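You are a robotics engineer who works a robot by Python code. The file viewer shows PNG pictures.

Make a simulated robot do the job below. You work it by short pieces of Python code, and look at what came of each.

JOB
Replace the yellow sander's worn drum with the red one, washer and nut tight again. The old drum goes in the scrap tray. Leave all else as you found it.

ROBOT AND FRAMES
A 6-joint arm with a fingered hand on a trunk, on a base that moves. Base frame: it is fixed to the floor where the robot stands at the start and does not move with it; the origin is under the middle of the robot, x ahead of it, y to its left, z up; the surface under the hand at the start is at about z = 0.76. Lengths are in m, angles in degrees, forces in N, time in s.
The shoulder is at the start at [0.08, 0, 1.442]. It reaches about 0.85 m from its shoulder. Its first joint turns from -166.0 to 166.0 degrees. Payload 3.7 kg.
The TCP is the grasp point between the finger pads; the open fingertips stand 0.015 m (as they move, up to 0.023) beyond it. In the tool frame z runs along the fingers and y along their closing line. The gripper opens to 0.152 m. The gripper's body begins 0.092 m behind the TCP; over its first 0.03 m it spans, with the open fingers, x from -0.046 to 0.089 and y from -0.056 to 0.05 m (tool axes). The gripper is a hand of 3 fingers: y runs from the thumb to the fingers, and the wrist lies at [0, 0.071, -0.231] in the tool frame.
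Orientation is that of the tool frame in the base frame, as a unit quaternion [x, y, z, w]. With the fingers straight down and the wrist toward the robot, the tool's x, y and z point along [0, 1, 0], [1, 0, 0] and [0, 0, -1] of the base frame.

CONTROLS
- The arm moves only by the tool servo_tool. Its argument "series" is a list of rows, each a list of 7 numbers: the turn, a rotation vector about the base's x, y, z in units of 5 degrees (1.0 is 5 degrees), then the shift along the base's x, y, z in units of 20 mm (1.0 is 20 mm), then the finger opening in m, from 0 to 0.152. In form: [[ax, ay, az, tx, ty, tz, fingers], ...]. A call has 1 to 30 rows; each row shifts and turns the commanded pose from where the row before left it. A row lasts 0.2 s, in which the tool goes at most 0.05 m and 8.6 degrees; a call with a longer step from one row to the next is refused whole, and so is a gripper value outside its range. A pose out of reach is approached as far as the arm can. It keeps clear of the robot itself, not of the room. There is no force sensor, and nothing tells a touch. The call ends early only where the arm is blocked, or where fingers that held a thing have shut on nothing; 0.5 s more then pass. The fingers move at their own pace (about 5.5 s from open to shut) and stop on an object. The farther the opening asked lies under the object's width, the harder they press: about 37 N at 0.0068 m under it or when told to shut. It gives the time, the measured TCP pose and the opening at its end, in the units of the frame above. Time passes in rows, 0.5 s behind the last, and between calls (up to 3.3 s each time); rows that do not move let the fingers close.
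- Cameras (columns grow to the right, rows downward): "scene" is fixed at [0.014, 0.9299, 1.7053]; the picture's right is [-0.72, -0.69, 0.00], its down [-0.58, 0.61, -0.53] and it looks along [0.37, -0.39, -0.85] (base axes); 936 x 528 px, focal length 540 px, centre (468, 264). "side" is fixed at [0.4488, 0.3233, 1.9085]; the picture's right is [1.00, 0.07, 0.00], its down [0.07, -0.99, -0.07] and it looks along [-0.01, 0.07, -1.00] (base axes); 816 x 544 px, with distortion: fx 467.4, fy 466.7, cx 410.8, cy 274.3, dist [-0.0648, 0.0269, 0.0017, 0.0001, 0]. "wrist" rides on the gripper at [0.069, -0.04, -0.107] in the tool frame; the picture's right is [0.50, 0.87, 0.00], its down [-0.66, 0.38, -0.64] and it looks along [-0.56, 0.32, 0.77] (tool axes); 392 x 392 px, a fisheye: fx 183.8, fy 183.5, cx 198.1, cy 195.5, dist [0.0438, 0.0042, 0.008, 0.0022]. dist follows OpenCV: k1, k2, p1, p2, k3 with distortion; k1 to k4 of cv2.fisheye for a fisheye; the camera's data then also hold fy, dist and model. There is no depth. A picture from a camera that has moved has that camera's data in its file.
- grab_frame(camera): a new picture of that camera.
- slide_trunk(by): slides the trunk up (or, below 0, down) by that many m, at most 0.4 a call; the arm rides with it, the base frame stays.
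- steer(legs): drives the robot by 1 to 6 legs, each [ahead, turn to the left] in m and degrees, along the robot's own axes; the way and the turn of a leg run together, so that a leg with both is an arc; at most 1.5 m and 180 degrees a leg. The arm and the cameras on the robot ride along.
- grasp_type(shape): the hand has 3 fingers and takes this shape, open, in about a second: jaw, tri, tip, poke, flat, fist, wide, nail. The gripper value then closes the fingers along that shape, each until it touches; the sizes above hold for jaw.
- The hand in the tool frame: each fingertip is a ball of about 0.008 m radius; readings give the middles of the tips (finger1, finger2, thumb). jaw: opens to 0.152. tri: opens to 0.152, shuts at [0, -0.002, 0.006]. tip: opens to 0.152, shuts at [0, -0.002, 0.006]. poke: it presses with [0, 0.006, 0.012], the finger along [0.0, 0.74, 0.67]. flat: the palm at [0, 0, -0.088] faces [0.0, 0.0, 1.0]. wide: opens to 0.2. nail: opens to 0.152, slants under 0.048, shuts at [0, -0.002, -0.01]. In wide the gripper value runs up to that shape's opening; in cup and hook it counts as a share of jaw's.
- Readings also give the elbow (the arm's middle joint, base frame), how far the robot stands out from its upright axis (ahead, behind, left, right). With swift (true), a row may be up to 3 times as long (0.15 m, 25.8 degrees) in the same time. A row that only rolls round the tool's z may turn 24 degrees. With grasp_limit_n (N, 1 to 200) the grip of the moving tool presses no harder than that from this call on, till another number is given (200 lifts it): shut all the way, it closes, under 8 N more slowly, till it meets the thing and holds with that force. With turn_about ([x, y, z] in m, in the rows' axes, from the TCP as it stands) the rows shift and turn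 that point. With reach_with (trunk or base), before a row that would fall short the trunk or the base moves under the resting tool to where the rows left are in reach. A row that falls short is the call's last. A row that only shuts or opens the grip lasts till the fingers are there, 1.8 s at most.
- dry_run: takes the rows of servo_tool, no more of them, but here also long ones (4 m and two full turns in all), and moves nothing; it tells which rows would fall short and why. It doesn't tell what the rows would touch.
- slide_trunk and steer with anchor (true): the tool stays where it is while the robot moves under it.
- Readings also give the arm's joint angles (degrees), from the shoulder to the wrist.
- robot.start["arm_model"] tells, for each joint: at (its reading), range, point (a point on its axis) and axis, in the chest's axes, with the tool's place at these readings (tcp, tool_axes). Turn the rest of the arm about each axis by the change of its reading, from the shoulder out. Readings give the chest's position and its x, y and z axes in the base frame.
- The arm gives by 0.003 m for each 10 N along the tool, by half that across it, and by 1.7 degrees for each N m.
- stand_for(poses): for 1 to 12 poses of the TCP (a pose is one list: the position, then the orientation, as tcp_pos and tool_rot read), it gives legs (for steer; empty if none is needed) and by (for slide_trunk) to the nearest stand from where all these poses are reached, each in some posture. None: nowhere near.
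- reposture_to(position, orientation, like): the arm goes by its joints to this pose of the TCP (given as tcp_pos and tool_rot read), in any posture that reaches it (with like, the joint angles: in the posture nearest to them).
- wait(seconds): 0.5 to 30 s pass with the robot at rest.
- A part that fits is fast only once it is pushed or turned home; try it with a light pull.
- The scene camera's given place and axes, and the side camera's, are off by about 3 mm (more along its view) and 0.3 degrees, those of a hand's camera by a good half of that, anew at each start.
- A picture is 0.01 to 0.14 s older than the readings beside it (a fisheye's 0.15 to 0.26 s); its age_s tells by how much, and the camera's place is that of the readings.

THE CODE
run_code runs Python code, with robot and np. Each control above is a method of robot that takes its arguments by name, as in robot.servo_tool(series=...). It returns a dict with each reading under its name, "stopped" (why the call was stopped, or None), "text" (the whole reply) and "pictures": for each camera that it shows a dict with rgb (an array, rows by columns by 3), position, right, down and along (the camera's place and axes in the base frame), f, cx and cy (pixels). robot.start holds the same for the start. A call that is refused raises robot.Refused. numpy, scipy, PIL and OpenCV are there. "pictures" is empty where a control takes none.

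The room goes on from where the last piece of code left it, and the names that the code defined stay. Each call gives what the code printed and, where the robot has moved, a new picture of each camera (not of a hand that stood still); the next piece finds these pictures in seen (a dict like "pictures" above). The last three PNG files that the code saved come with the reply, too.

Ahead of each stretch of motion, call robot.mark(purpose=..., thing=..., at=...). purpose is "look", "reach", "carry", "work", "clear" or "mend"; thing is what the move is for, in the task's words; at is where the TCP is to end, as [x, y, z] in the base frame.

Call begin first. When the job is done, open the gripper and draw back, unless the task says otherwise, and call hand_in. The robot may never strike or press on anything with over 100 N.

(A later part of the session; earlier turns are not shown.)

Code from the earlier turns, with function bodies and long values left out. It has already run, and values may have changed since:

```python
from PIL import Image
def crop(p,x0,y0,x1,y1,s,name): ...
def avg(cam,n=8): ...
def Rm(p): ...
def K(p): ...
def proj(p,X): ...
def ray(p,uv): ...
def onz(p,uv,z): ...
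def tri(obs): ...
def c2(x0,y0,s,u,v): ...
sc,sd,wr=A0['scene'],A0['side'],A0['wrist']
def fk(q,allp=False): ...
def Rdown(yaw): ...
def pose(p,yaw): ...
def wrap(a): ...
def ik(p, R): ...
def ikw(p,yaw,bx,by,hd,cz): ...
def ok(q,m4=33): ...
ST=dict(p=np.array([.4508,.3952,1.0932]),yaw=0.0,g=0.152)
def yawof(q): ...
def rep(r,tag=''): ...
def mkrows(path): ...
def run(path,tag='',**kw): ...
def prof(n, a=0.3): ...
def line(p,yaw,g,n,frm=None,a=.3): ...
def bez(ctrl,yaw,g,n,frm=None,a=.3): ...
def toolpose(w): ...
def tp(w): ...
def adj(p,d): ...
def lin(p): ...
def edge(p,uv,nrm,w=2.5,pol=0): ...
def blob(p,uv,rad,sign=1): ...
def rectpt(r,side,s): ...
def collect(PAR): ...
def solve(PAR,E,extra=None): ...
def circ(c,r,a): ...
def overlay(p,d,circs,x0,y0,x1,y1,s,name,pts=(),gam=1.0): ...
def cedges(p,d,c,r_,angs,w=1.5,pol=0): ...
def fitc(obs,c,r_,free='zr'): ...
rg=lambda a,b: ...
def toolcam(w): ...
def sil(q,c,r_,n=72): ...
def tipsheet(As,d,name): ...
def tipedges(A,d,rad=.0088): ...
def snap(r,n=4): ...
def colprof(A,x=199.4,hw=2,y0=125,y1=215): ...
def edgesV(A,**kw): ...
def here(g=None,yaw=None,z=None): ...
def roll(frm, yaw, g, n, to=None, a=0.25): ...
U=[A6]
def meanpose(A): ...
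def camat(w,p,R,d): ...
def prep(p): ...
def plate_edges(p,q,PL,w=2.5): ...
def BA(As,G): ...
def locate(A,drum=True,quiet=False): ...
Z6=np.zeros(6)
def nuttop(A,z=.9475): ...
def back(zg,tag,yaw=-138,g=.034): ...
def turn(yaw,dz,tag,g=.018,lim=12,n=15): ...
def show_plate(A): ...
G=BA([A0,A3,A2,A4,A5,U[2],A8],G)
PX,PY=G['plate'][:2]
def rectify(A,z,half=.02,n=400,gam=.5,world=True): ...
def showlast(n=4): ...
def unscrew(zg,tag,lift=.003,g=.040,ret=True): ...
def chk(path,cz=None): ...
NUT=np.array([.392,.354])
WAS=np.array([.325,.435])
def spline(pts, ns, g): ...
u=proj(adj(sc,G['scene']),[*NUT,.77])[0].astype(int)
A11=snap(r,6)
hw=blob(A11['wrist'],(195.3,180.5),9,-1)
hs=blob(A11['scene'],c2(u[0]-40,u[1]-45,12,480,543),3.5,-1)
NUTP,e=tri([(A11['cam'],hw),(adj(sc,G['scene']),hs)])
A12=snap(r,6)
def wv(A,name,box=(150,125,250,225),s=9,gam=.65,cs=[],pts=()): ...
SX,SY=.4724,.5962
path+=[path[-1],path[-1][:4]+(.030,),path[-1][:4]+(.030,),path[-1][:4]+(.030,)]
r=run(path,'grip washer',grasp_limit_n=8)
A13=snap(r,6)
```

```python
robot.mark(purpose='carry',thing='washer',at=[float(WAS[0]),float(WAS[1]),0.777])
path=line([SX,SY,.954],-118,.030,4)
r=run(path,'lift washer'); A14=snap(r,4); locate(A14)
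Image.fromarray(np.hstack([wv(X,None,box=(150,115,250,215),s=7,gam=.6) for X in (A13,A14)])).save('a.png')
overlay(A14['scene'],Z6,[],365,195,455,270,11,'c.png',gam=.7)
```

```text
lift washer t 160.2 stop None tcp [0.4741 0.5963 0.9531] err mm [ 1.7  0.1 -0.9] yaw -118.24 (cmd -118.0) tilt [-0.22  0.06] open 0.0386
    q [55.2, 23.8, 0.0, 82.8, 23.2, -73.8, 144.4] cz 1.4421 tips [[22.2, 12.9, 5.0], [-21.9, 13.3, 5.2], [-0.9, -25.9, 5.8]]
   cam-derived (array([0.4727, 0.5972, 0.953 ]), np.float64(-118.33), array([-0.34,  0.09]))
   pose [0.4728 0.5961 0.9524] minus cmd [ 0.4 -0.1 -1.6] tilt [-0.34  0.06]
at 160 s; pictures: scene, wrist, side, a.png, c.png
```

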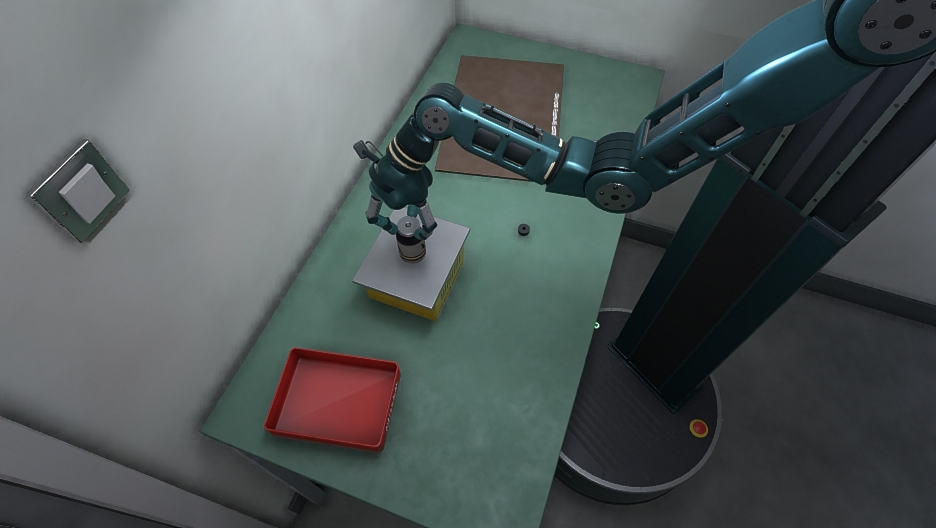

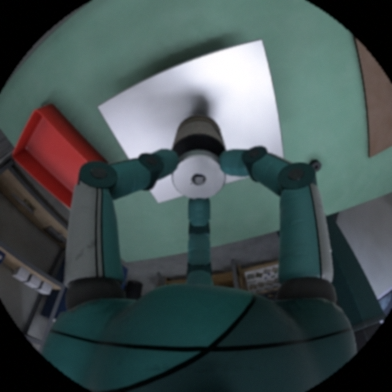

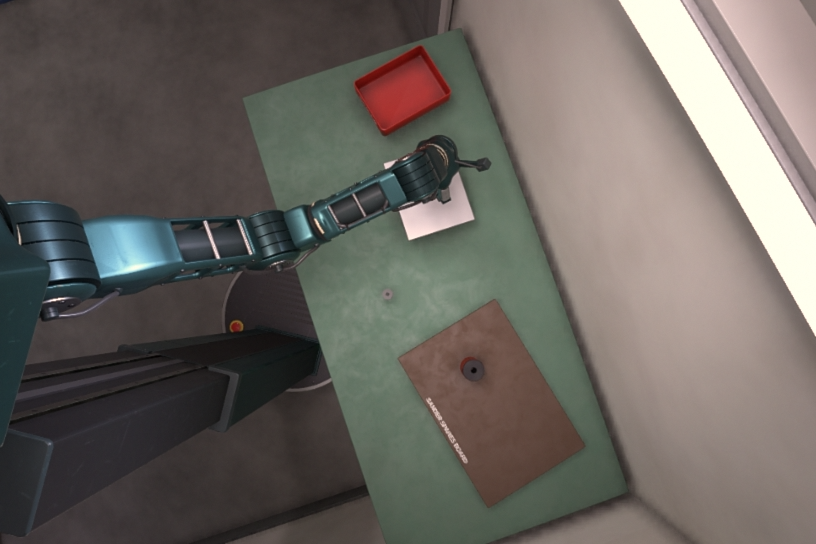

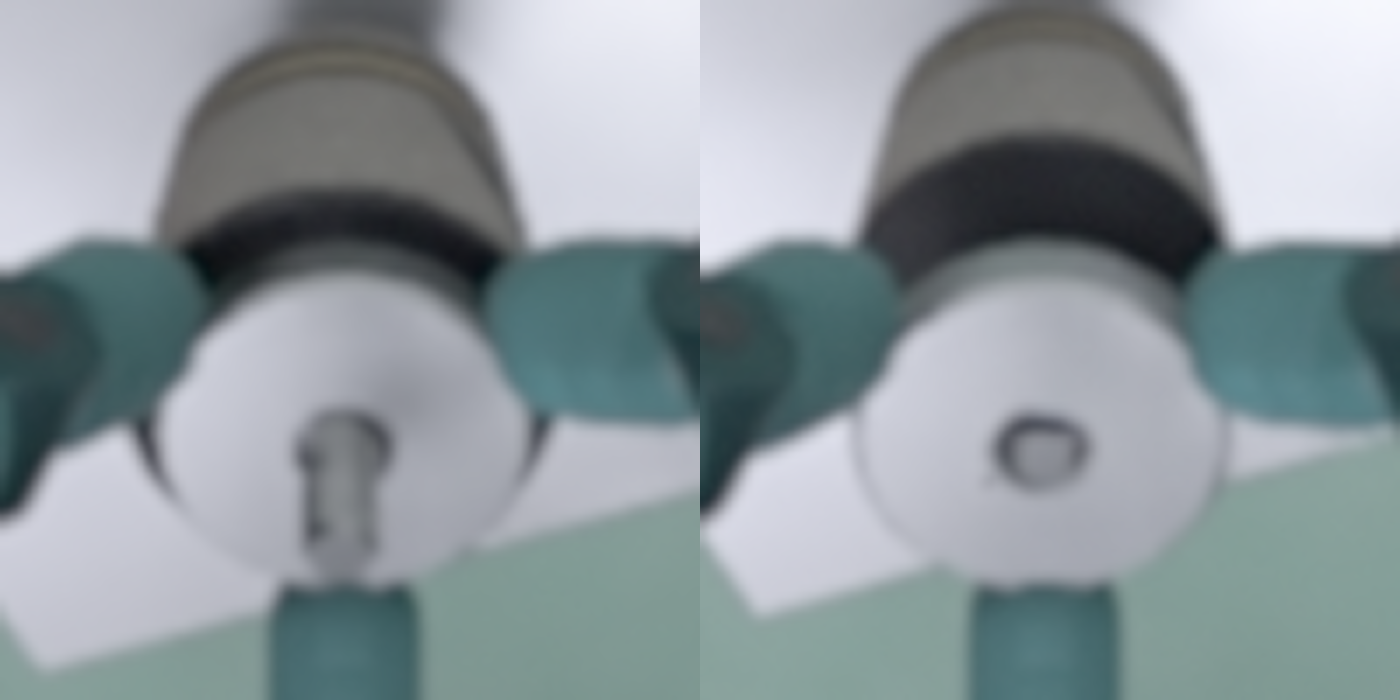

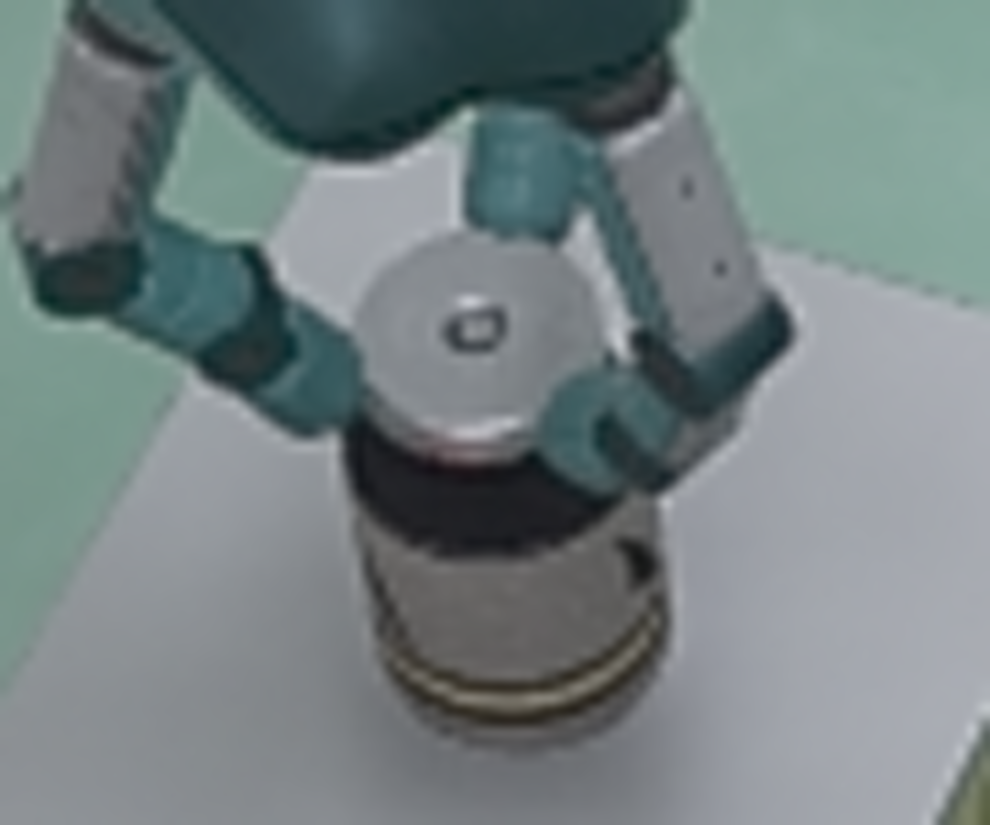

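```python
path=spline([(SX,SY,.979,-118),(.44,.562,.988,-119),(.345,.455,.915,-123),(*WAS,.83,-125),(*WAS,.7752,-125)],[4,8,14,18,24],.030); path+=[path[-1]]
chk(path); print(robot.dry_run(series=mkrows(path))['text'])
r=run(path,'washer down'); A15=snap(r,4); locate(A15,drum=False)
wv(A15,'a.png',box=(140,115,260,225),s=8,gam=.6)
u=proj(adj(sc,G['scene']),[*WAS,.77])[0].astype(int)
overlay(A15['scene'],Z6,[],u[0]-40,u[1]-45,u[0]+40,u[1]+25,12,'b.png',gam=.7)
```

```text
qmin [ 55. -11.   0.  84.  23. -86. 117.] qmax [ 73.  24.   0. 115.  36. -53. 147.] max step 0.0322 0.8 dq 4.8
every row is in reach
fingertips at the last pose, as now bent (base frame): [[0.336, 0.412, 0.769], [0.3, 0.437, 0.77], [0.34, 0.456, 0.768]]
washer down t 165.5 stop None tcp [0.3252 0.4342 0.7747] err mm [ 0.2 -0.8 -0.5] yaw -125.02 (cmd -125.0) tilt [-0.22  0.07] open 0.0366
    q [73.4, -8.1, 0.0, 85.2, 36.1, -53.5, 117.0] cz 1.4421 tips [[22.3, 13.4, 5.9], [-22.7, 12.9, 5.9], [-0.9, -25.9, 5.8]]
   cam-derived (array([0.3254, 0.4345, 0.7759]), np.float64(-125.01), array([-0.15,  0.1 ]))
   pose [0.3253 0.4343 0.7753] minus cmd [ 0.3 -0.7  0.1] tilt [-0.18  0.09]
at 165 s; pictures: scene, wrist, side, a.png, b.png
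```

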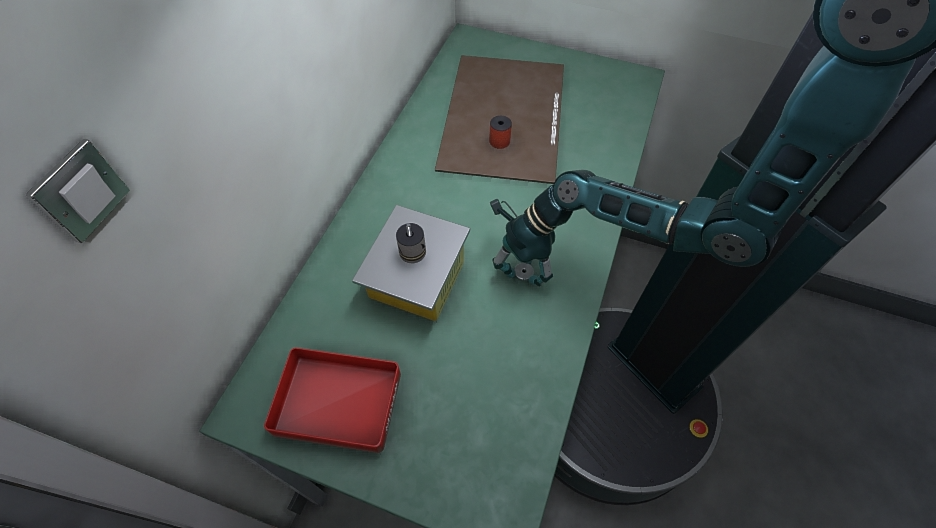

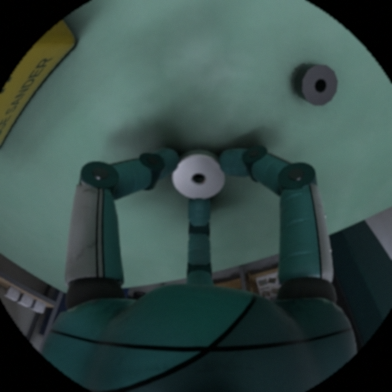

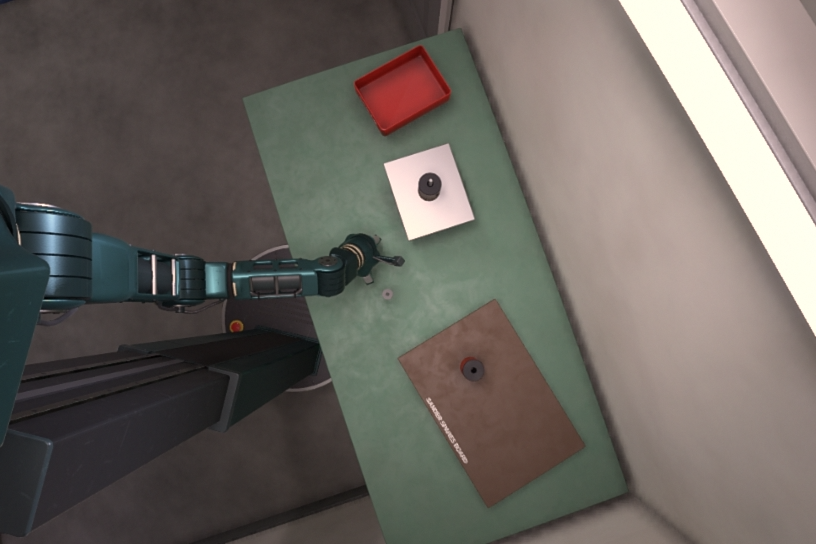

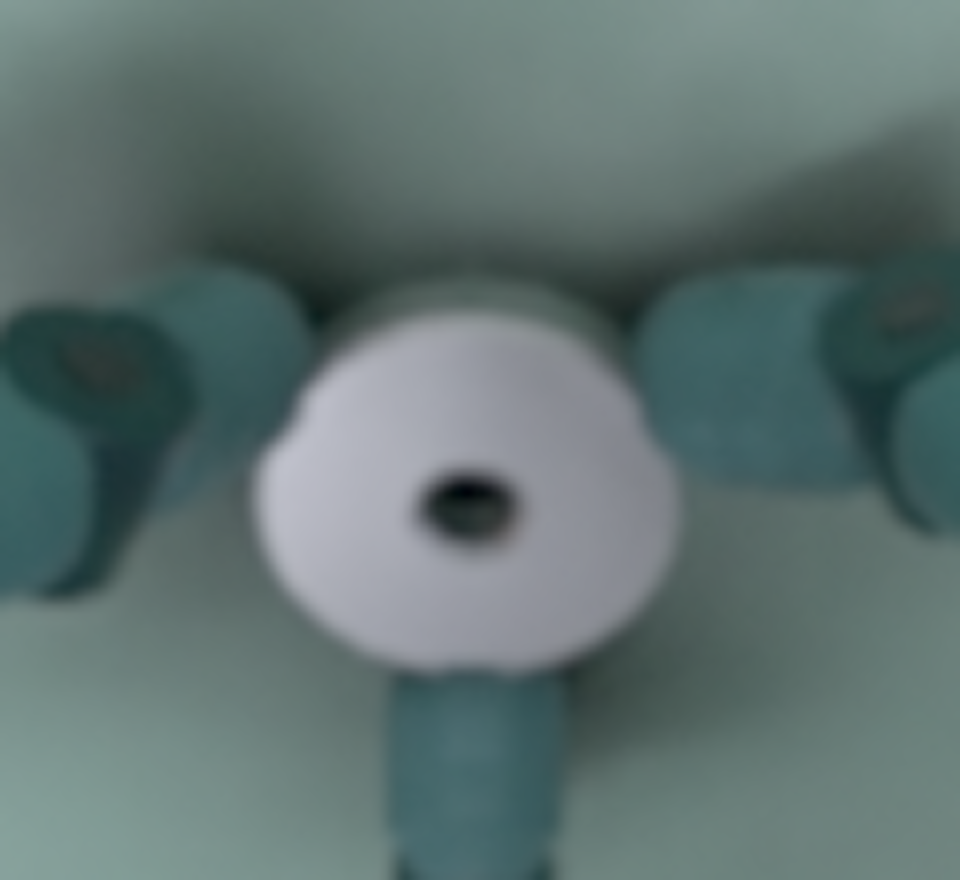

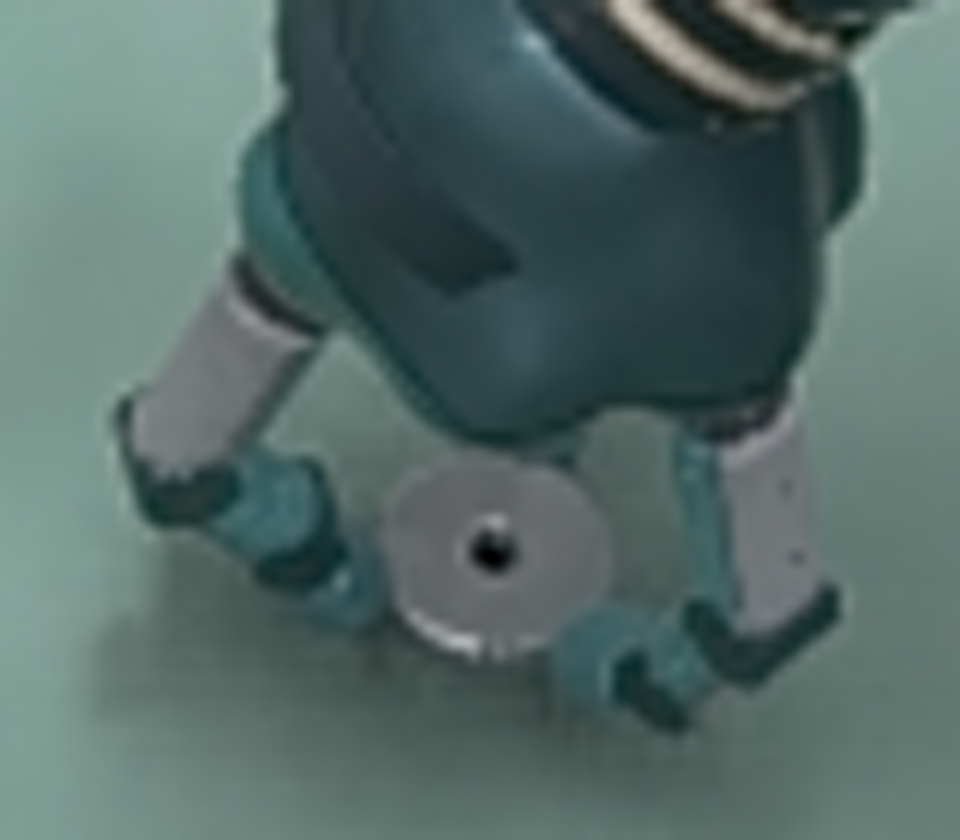

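```python
robot.mark(purpose='clear',thing='washer',at=[float(WAS[0]),float(WAS[1]),0.80])
r=run([here(.054)],'release washer'); A16=snap(r,6); locate(A16,drum=False)
wv(A16,'b.png',box=(140,115,260,225),s=7,gam=.6)
robot.mark(purpose='reach',thing='worn drum',at=[SX,SY,0.912])
path=spline([(*WAS,.80,-125),(.337,.449,.90,-124),(.425,.545,.985,-120),(SX,SY,.972,-118),(SX,SY,.912,-118)],[3,7,12,16,21],lambda i:.054 if i<3 else .072); path+=[path[-1]]
chk(path)
r=run(path,'round old drum'); A17=snap(r,4); locate(A17)
wv(A17,'a.png',box=(120,115,280,245),s=6,gam=.6)
overlay(A17['scene'],Z6,[],365,195,455,270,11,'c.png',gam=.7)
```

```text
release washer t 166.7 stop None tcp [0.325  0.4342 0.7749] err mm [ 0.  -0.8 -0.3] yaw -125.02 (cmd -125.0) tilt [-0.22  0.07] open 0.0541
    q [73.4, -8.1, 0.0, 85.3, 36.1, -53.6, 117.1] cz 1.4421 tips [[30.1, 16.6, 6.6], [-30.1, 16.7, 6.0], [0.4, -35.1, 5.6]]
   cam-derived (array([0.3252, 0.4345, 0.7761]), np.float64(-125.0), array([-0.15,  0.1 ]))
   pose [0.3251 0.4343 0.7755] minus cmd [ 0.1 -0.7  0.3] tilt [-0.18  0.09]
qmin [ 55. -10.   0.  75.  23. -87. 117.] qmax [ 73.  24.   0. 115.  36. -54. 148.] max step 0.0377 0.9 dq 6.1
round old drum t 171.7 stop None tcp [0.4737 0.5966 0.911 ] err mm [ 1.3  0.4 -1. ] yaw -118.02 (cmd -118.0) tilt [-0.08  0.14] open 0.072
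    q [55.1, 23.0, 0.0, 74.8, 24.6, -65.6, 140.5] cz 1.4421 tips [[38.2, 21.5, 5.9], [-38.4, 21.4, 6.1], [0.0, -44.2, 6.2]]
   cam-derived (array([0.4724, 0.5963, 0.9129]), np.float64(-118.06), array([-0.07,  0.17]))
   pose [0.4726 0.597  0.9118] minus cmd [ 0.2  0.8 -0.2] tilt [0.03 0.13]
at 172 s; pictures: scene, wrist, side, b.png, a.png, c.png
```

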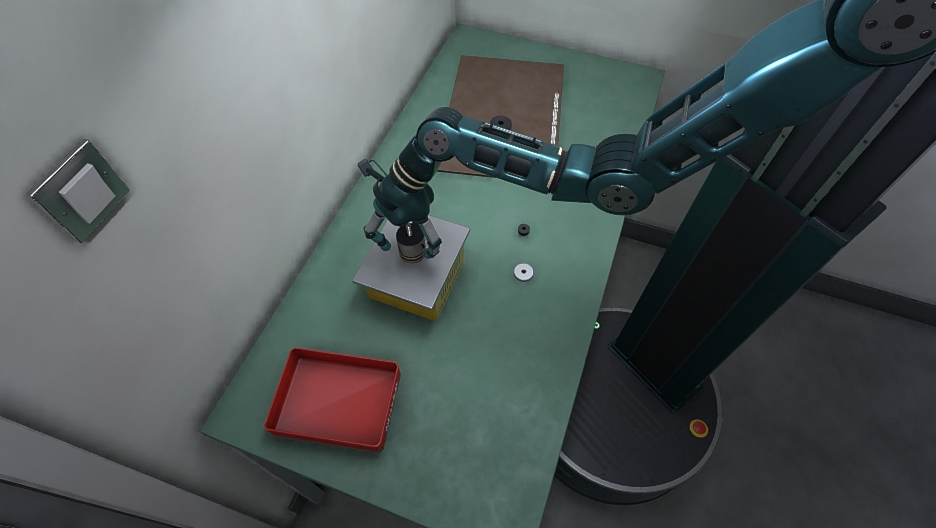

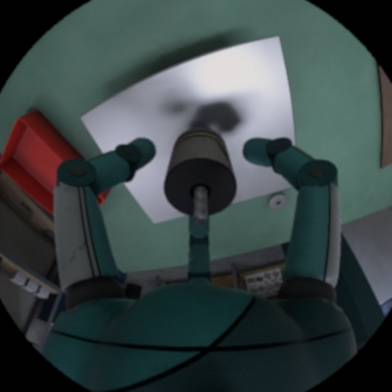

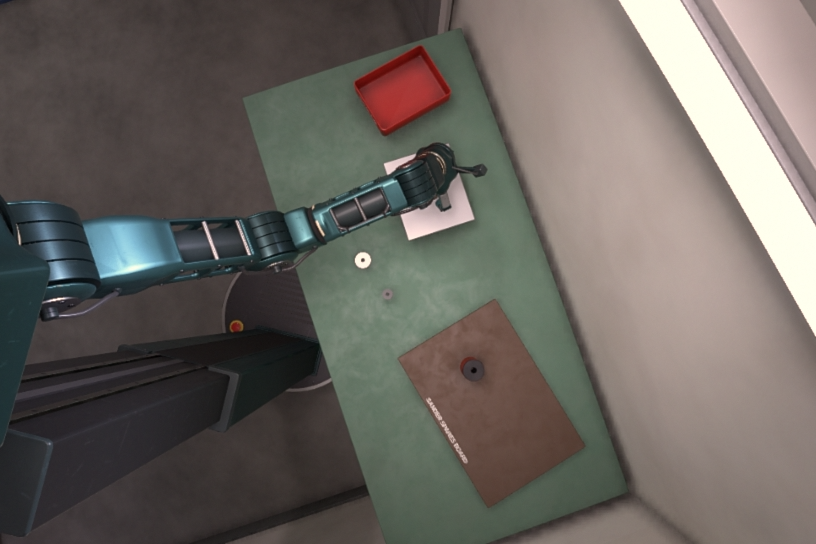

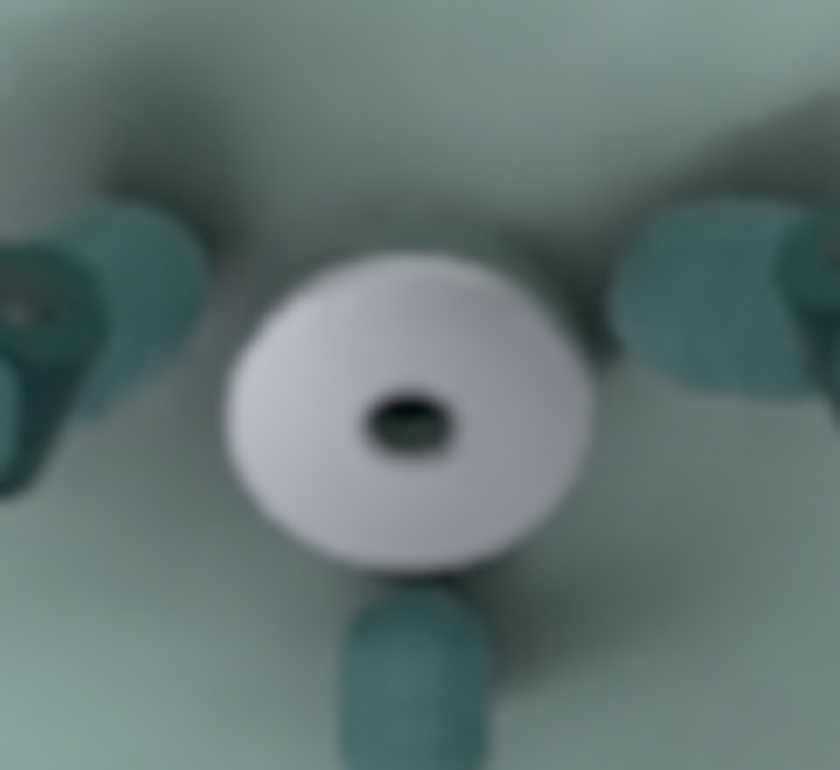

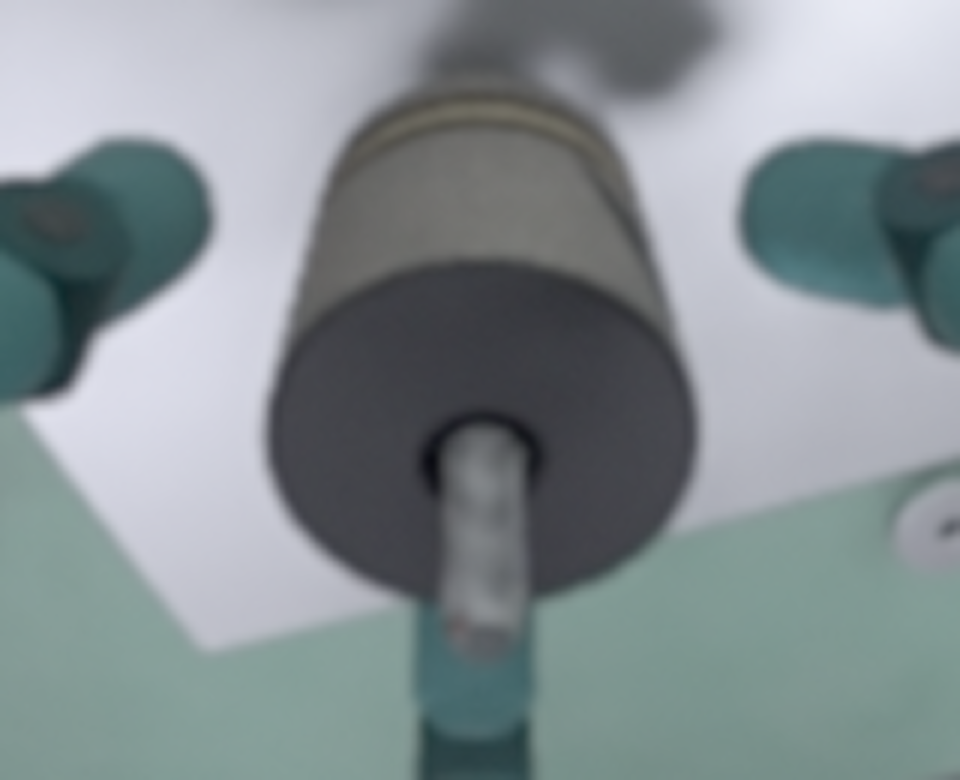

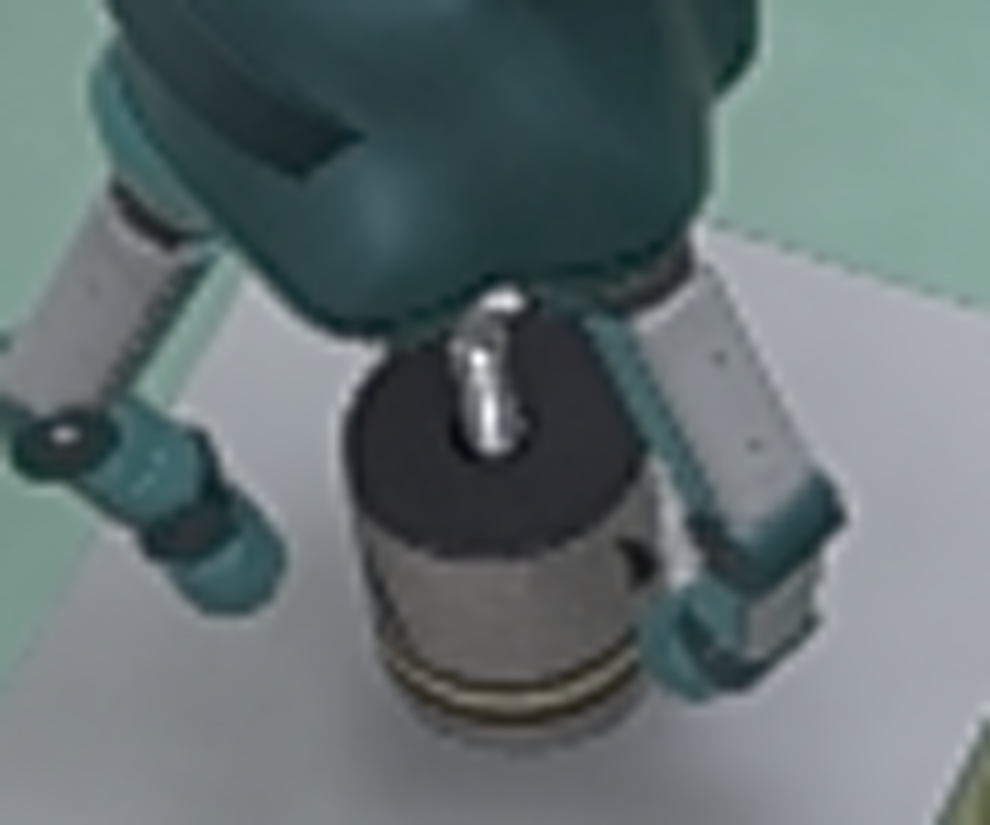

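```python
r=run([here(.040),here(.040)],'grip old',grasp_limit_n=15)
robot.mark(purpose='carry',thing='worn drum',at=[0.378,0.848,0.815])
path=line([SX,SY,.935],-118,.040,5); path+=[path[-1]]
r=run(path,'lift old'); A18=snap(r,4); locate(A18,drum=False)
wv(A18,'a.png',box=(120,100,280,245),s=6,gam=.6)
overlay(A18['scene'],Z6,[],365,195,455,270,11,'c.png',gam=.7)
```

```text
grip old t 173.2 stop None tcp [0.4737 0.5965 0.9106] err mm [ 1.3  0.3 -1.4] yaw -118.02 (cmd -118.0) tilt [-0.08  0.14] open 0.0455
    q [55.1, 23.0, 0.0, 74.7, 24.6, -65.6, 140.4] cz 1.4421 tips [[26.2, 14.8, 5.5], [-26.0, 15.1, 5.3], [-0.6, -28.7, 5.2]]
lift old t 174.5 stop None tcp [0.473  0.5961 0.9333] err mm [ 0.6 -0.1 -1.7] yaw -118.24 (cmd -118.0) tilt [0.03 0.11] open 0.0455
    q [55.2, 22.9, 0.0, 79.8, 23.8, -70.0, 142.6] cz 1.4421 tips [[26.2, 14.8, 5.5], [-26.0, 15.1, 5.3], [-0.6, -28.7, 5.2]]
   cam-derived (array([0.4714, 0.596 , 0.9341]), np.float64(-118.18), array([-0.09,  0.16]))
   pose [0.4722 0.5968 0.9311] minus cmd [-0.2  0.6 -3.9] tilt [-0.04  0.14]
at 175 s; pictures: scene, wrist, side, a.png, c.png
```

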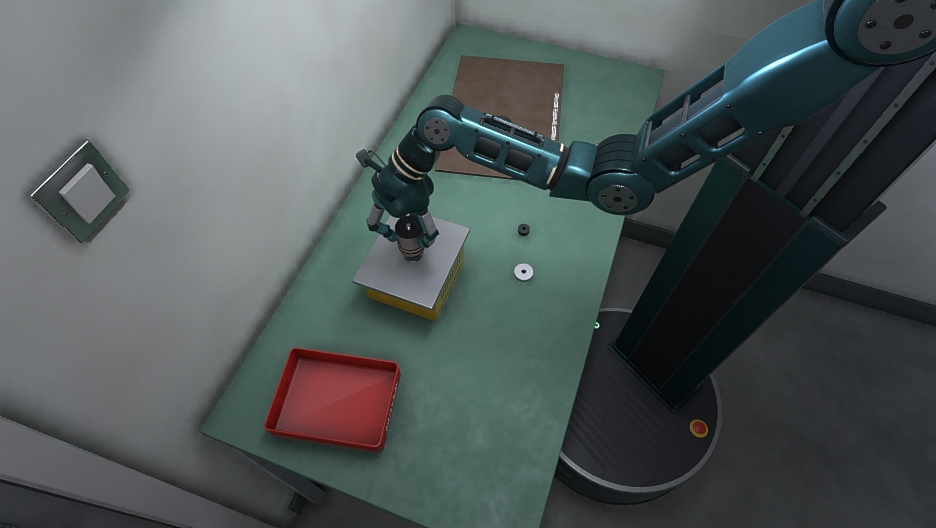

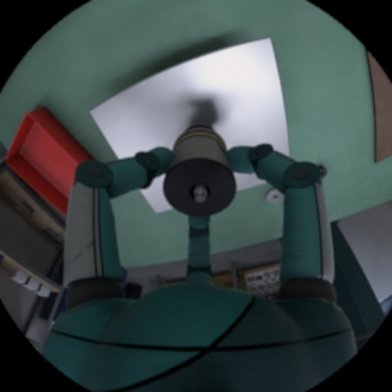

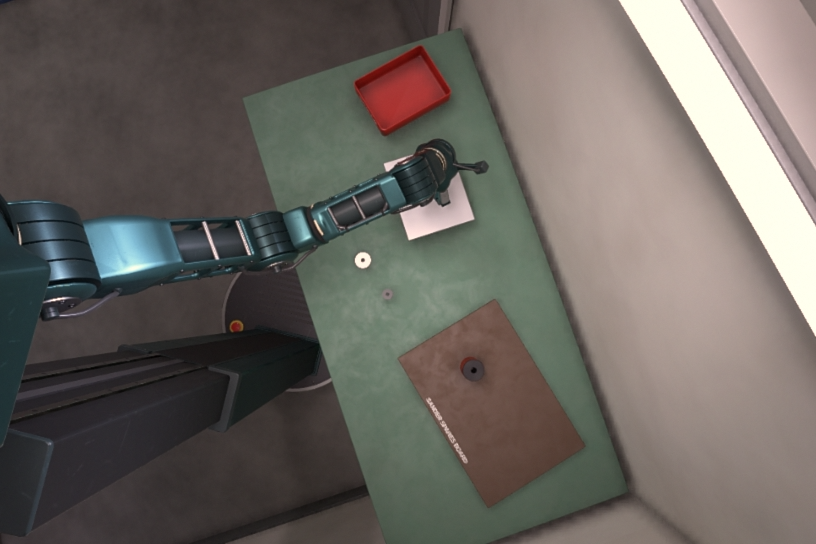

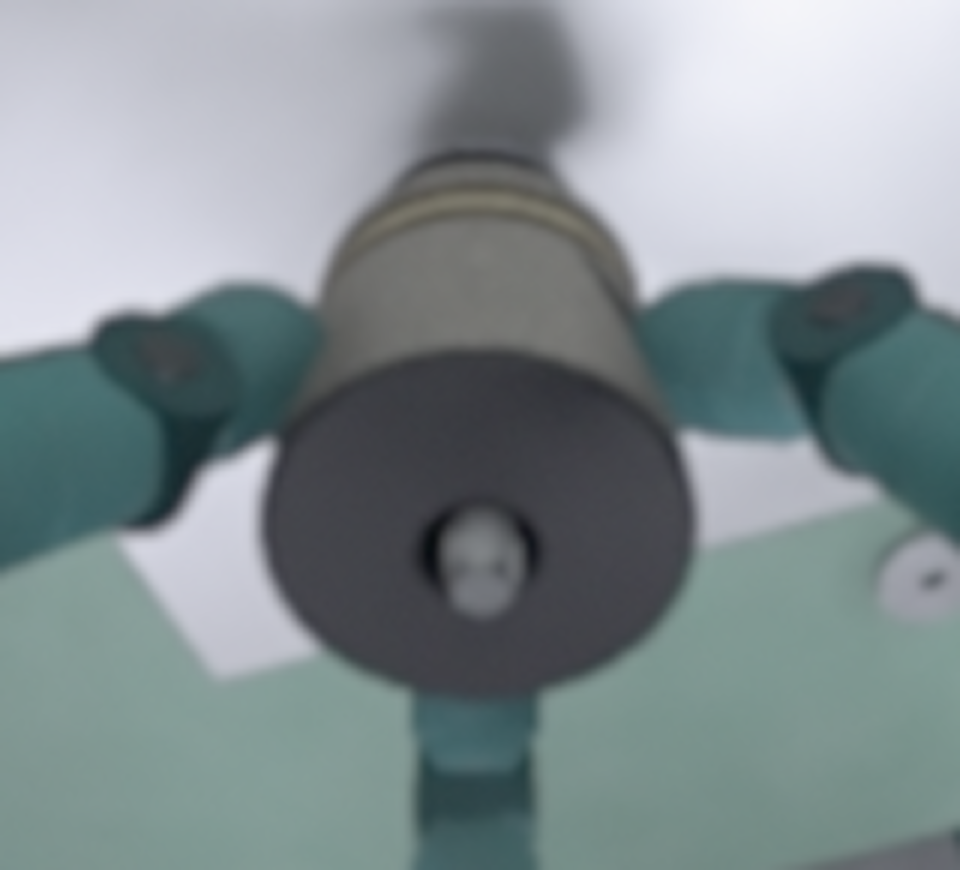

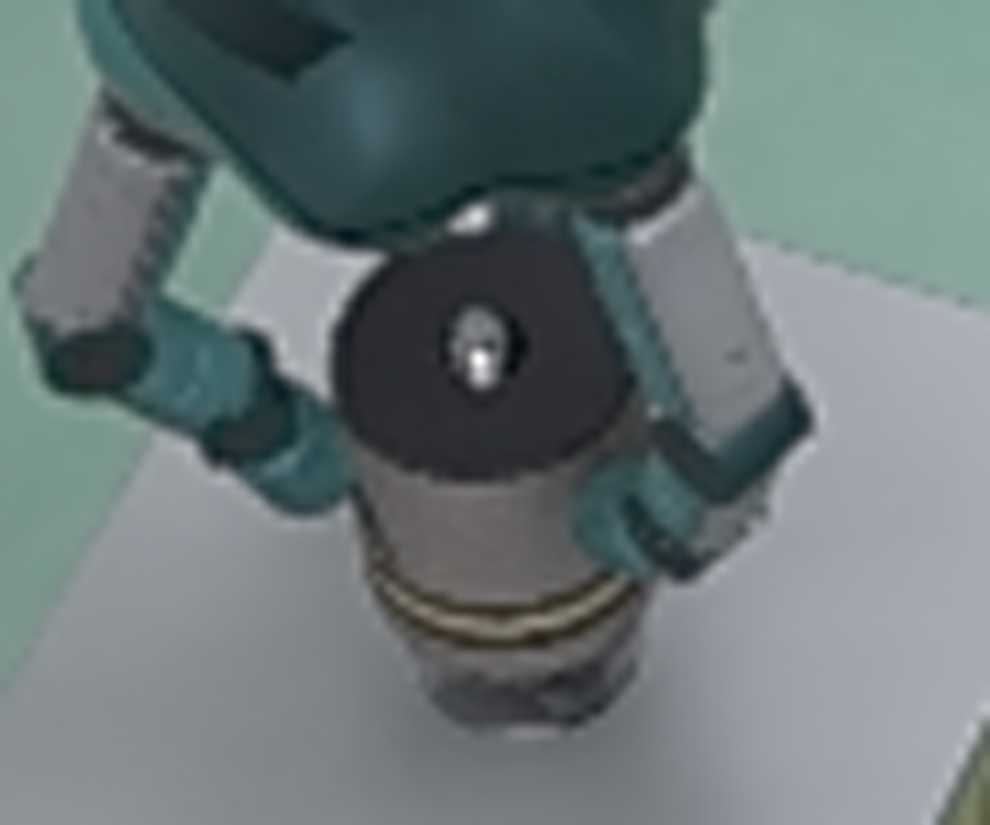

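```python
TR=np.array([.378,.848])
path=spline([(SX,SY,.975,-118),(SX,SY,1.016,-118),(.455,.645,1.024,-116),(*TR,.995,-104)],[5,9,12,20],.040)
chk(path); d=robot.dry_run(series=mkrows(path))['text']; print(d)
chk([(*TR,z,-104,0) for z in (.83,.812)],cz=1.4421-.17)
if d.startswith('every'):
    r=run(path,'over tray'); A19=snap(r,4); A19['side']=avg('side',4); locate(A19,drum=False)
    overlay(A19['scene'],Z6,[],385,210,440,270,16,'c.png',gam=.8)
    overlay(A19['side'],Z6,[],405,160,455,210,16,'b.png',gam=.9)
```

```text
qmin [ 26.  23.   0.  52.  15. -85. 143.] qmax [ 55.  45.   0.  93.  24. -60. 156.] max step 0.0367 2.1 dq 7.0
every row is in reach
fingertips at the last pose, as now bent (base frame): [[0.4, 0.827, 0.988], [0.349, 0.84, 0.988], [0.385, 0.876, 0.989]]
qmin [ 26.  45.   0.  49.  15. -61. 155.] qmax [ 26.  45.   0.  53.  16. -57. 156.] max step 0.2887 14.0 dq 4.1
over tray t 179.0 stop None tcp [0.3793 0.8482 0.9938] err mm [ 1.3  0.2 -1.2] yaw -104.01 (cmd -104.0) tilt [-0.36 -0.07] open 0.0455
    q [26.5, 45.7, 0.0, 51.1, 16.0, -59.9, 155.3] cz 1.4421 tips [[26.2, 14.8, 5.5], [-26.0, 15.1, 5.3], [-0.6, -28.7, 5.2]]
   cam-derived (array([0.3778, 0.8486, 0.9938]), np.float64(-103.95), array([-0.31,  0.02]))
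   pose [0.3781 0.845  0.9932] minus cmd [ 0.1 -3.  -1.8] tilt [-0.36  0.13]
at 179 s; pictures: scene, wrist, side, c.png, b.png
```

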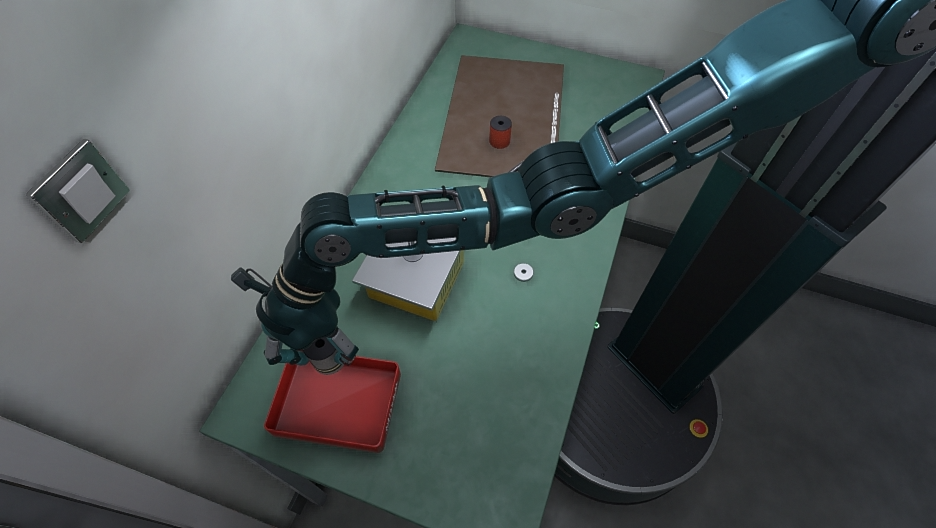

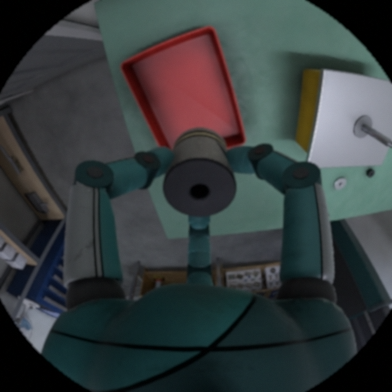

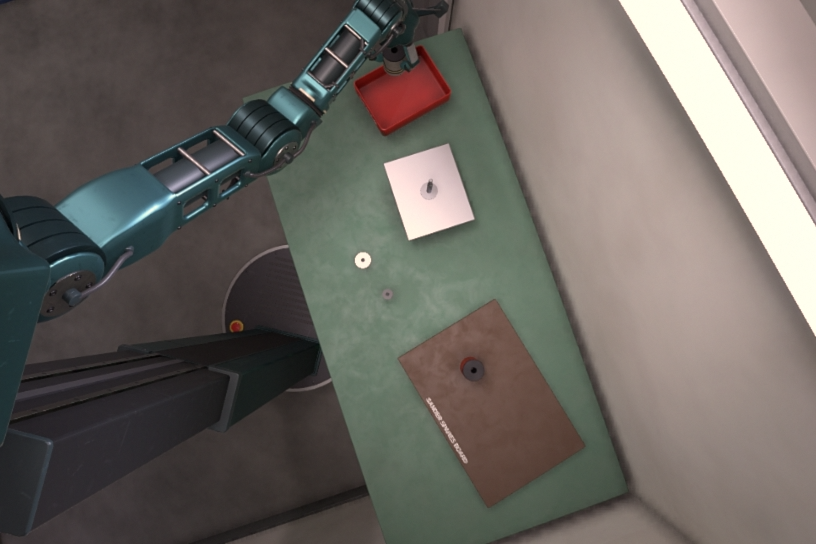

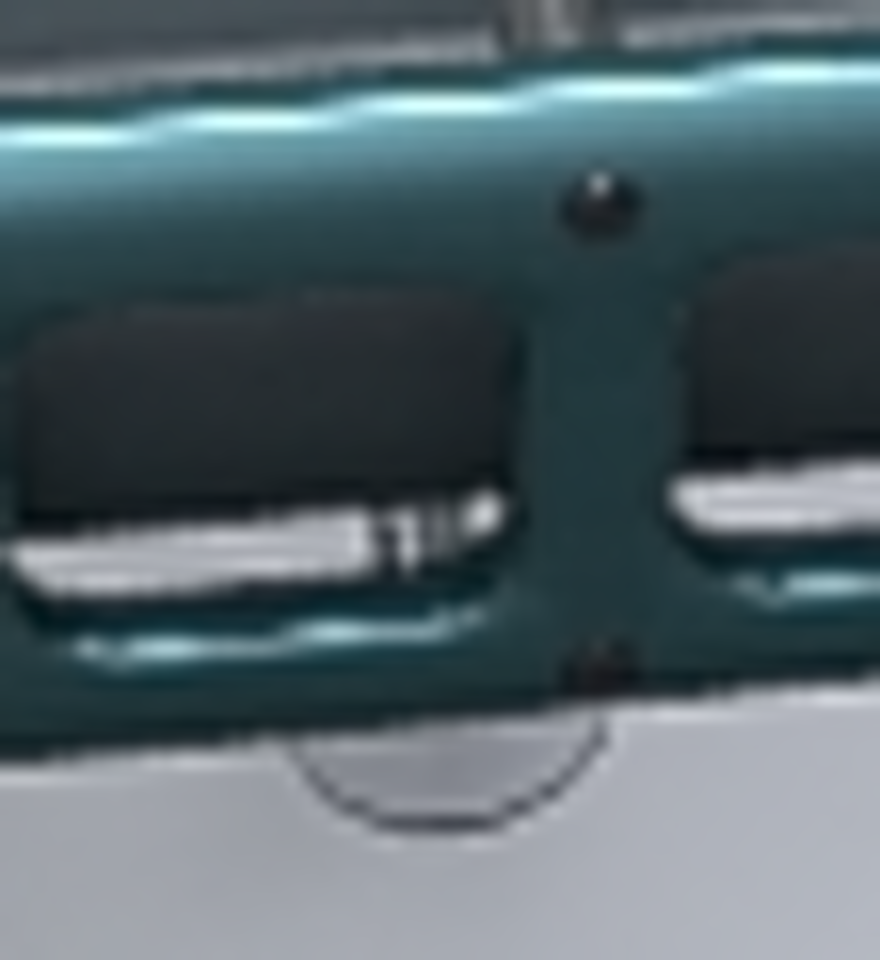

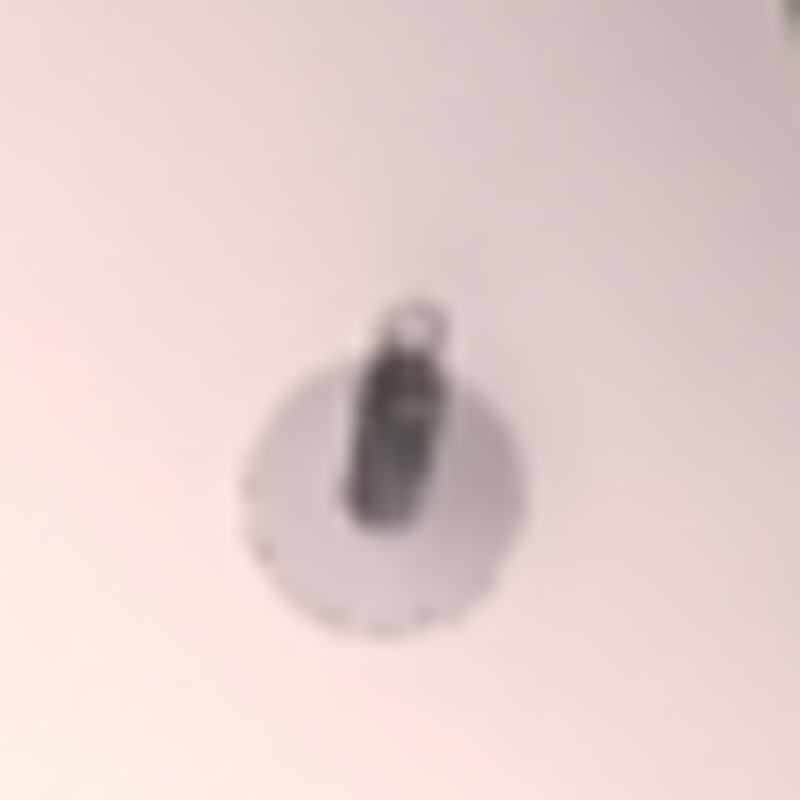

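```python
overlay(A19['wrist'],Z6,[],335,105,392,160,16,'a.png',gam=1.0)
r=robot.slide_trunk(by=-0.17); ST['p'][2]-=.17; rep(r,'trunk down'); CZ=r['chest position'][2]
A20=snap(r,6)
overlay(A20['scene'],Z6,[],260,300,420,460,6,'b.png',gam=.8)
overlay(A20['scene'],Z6,[],385,210,440,270,16,'c.png',gam=.8)
```

```text
trunk down t 181.5 stop None tcp [0.3786 0.8477 0.8242] err mm [ 0.6 -0.3 -0.8] yaw -104.01 (cmd -104.0) tilt [-0.34  0.04] open 0.0454
    q [26.6, 45.6, 0.0, 51.4, 16.0, -60.1, 155.3] cz 1.2722 tips [[26.2, 14.8, 5.5], [-26.0, 15.1, 5.3], [-0.6, -28.7, 5.2]]
   cam-derived (array([0.3789, 0.8482, 0.8259]), np.float64(-104.1), array([-0.32,  0.1 ]))
at 182 s; pictures: scene, wrist, side, a.png, b.png, c.png
```

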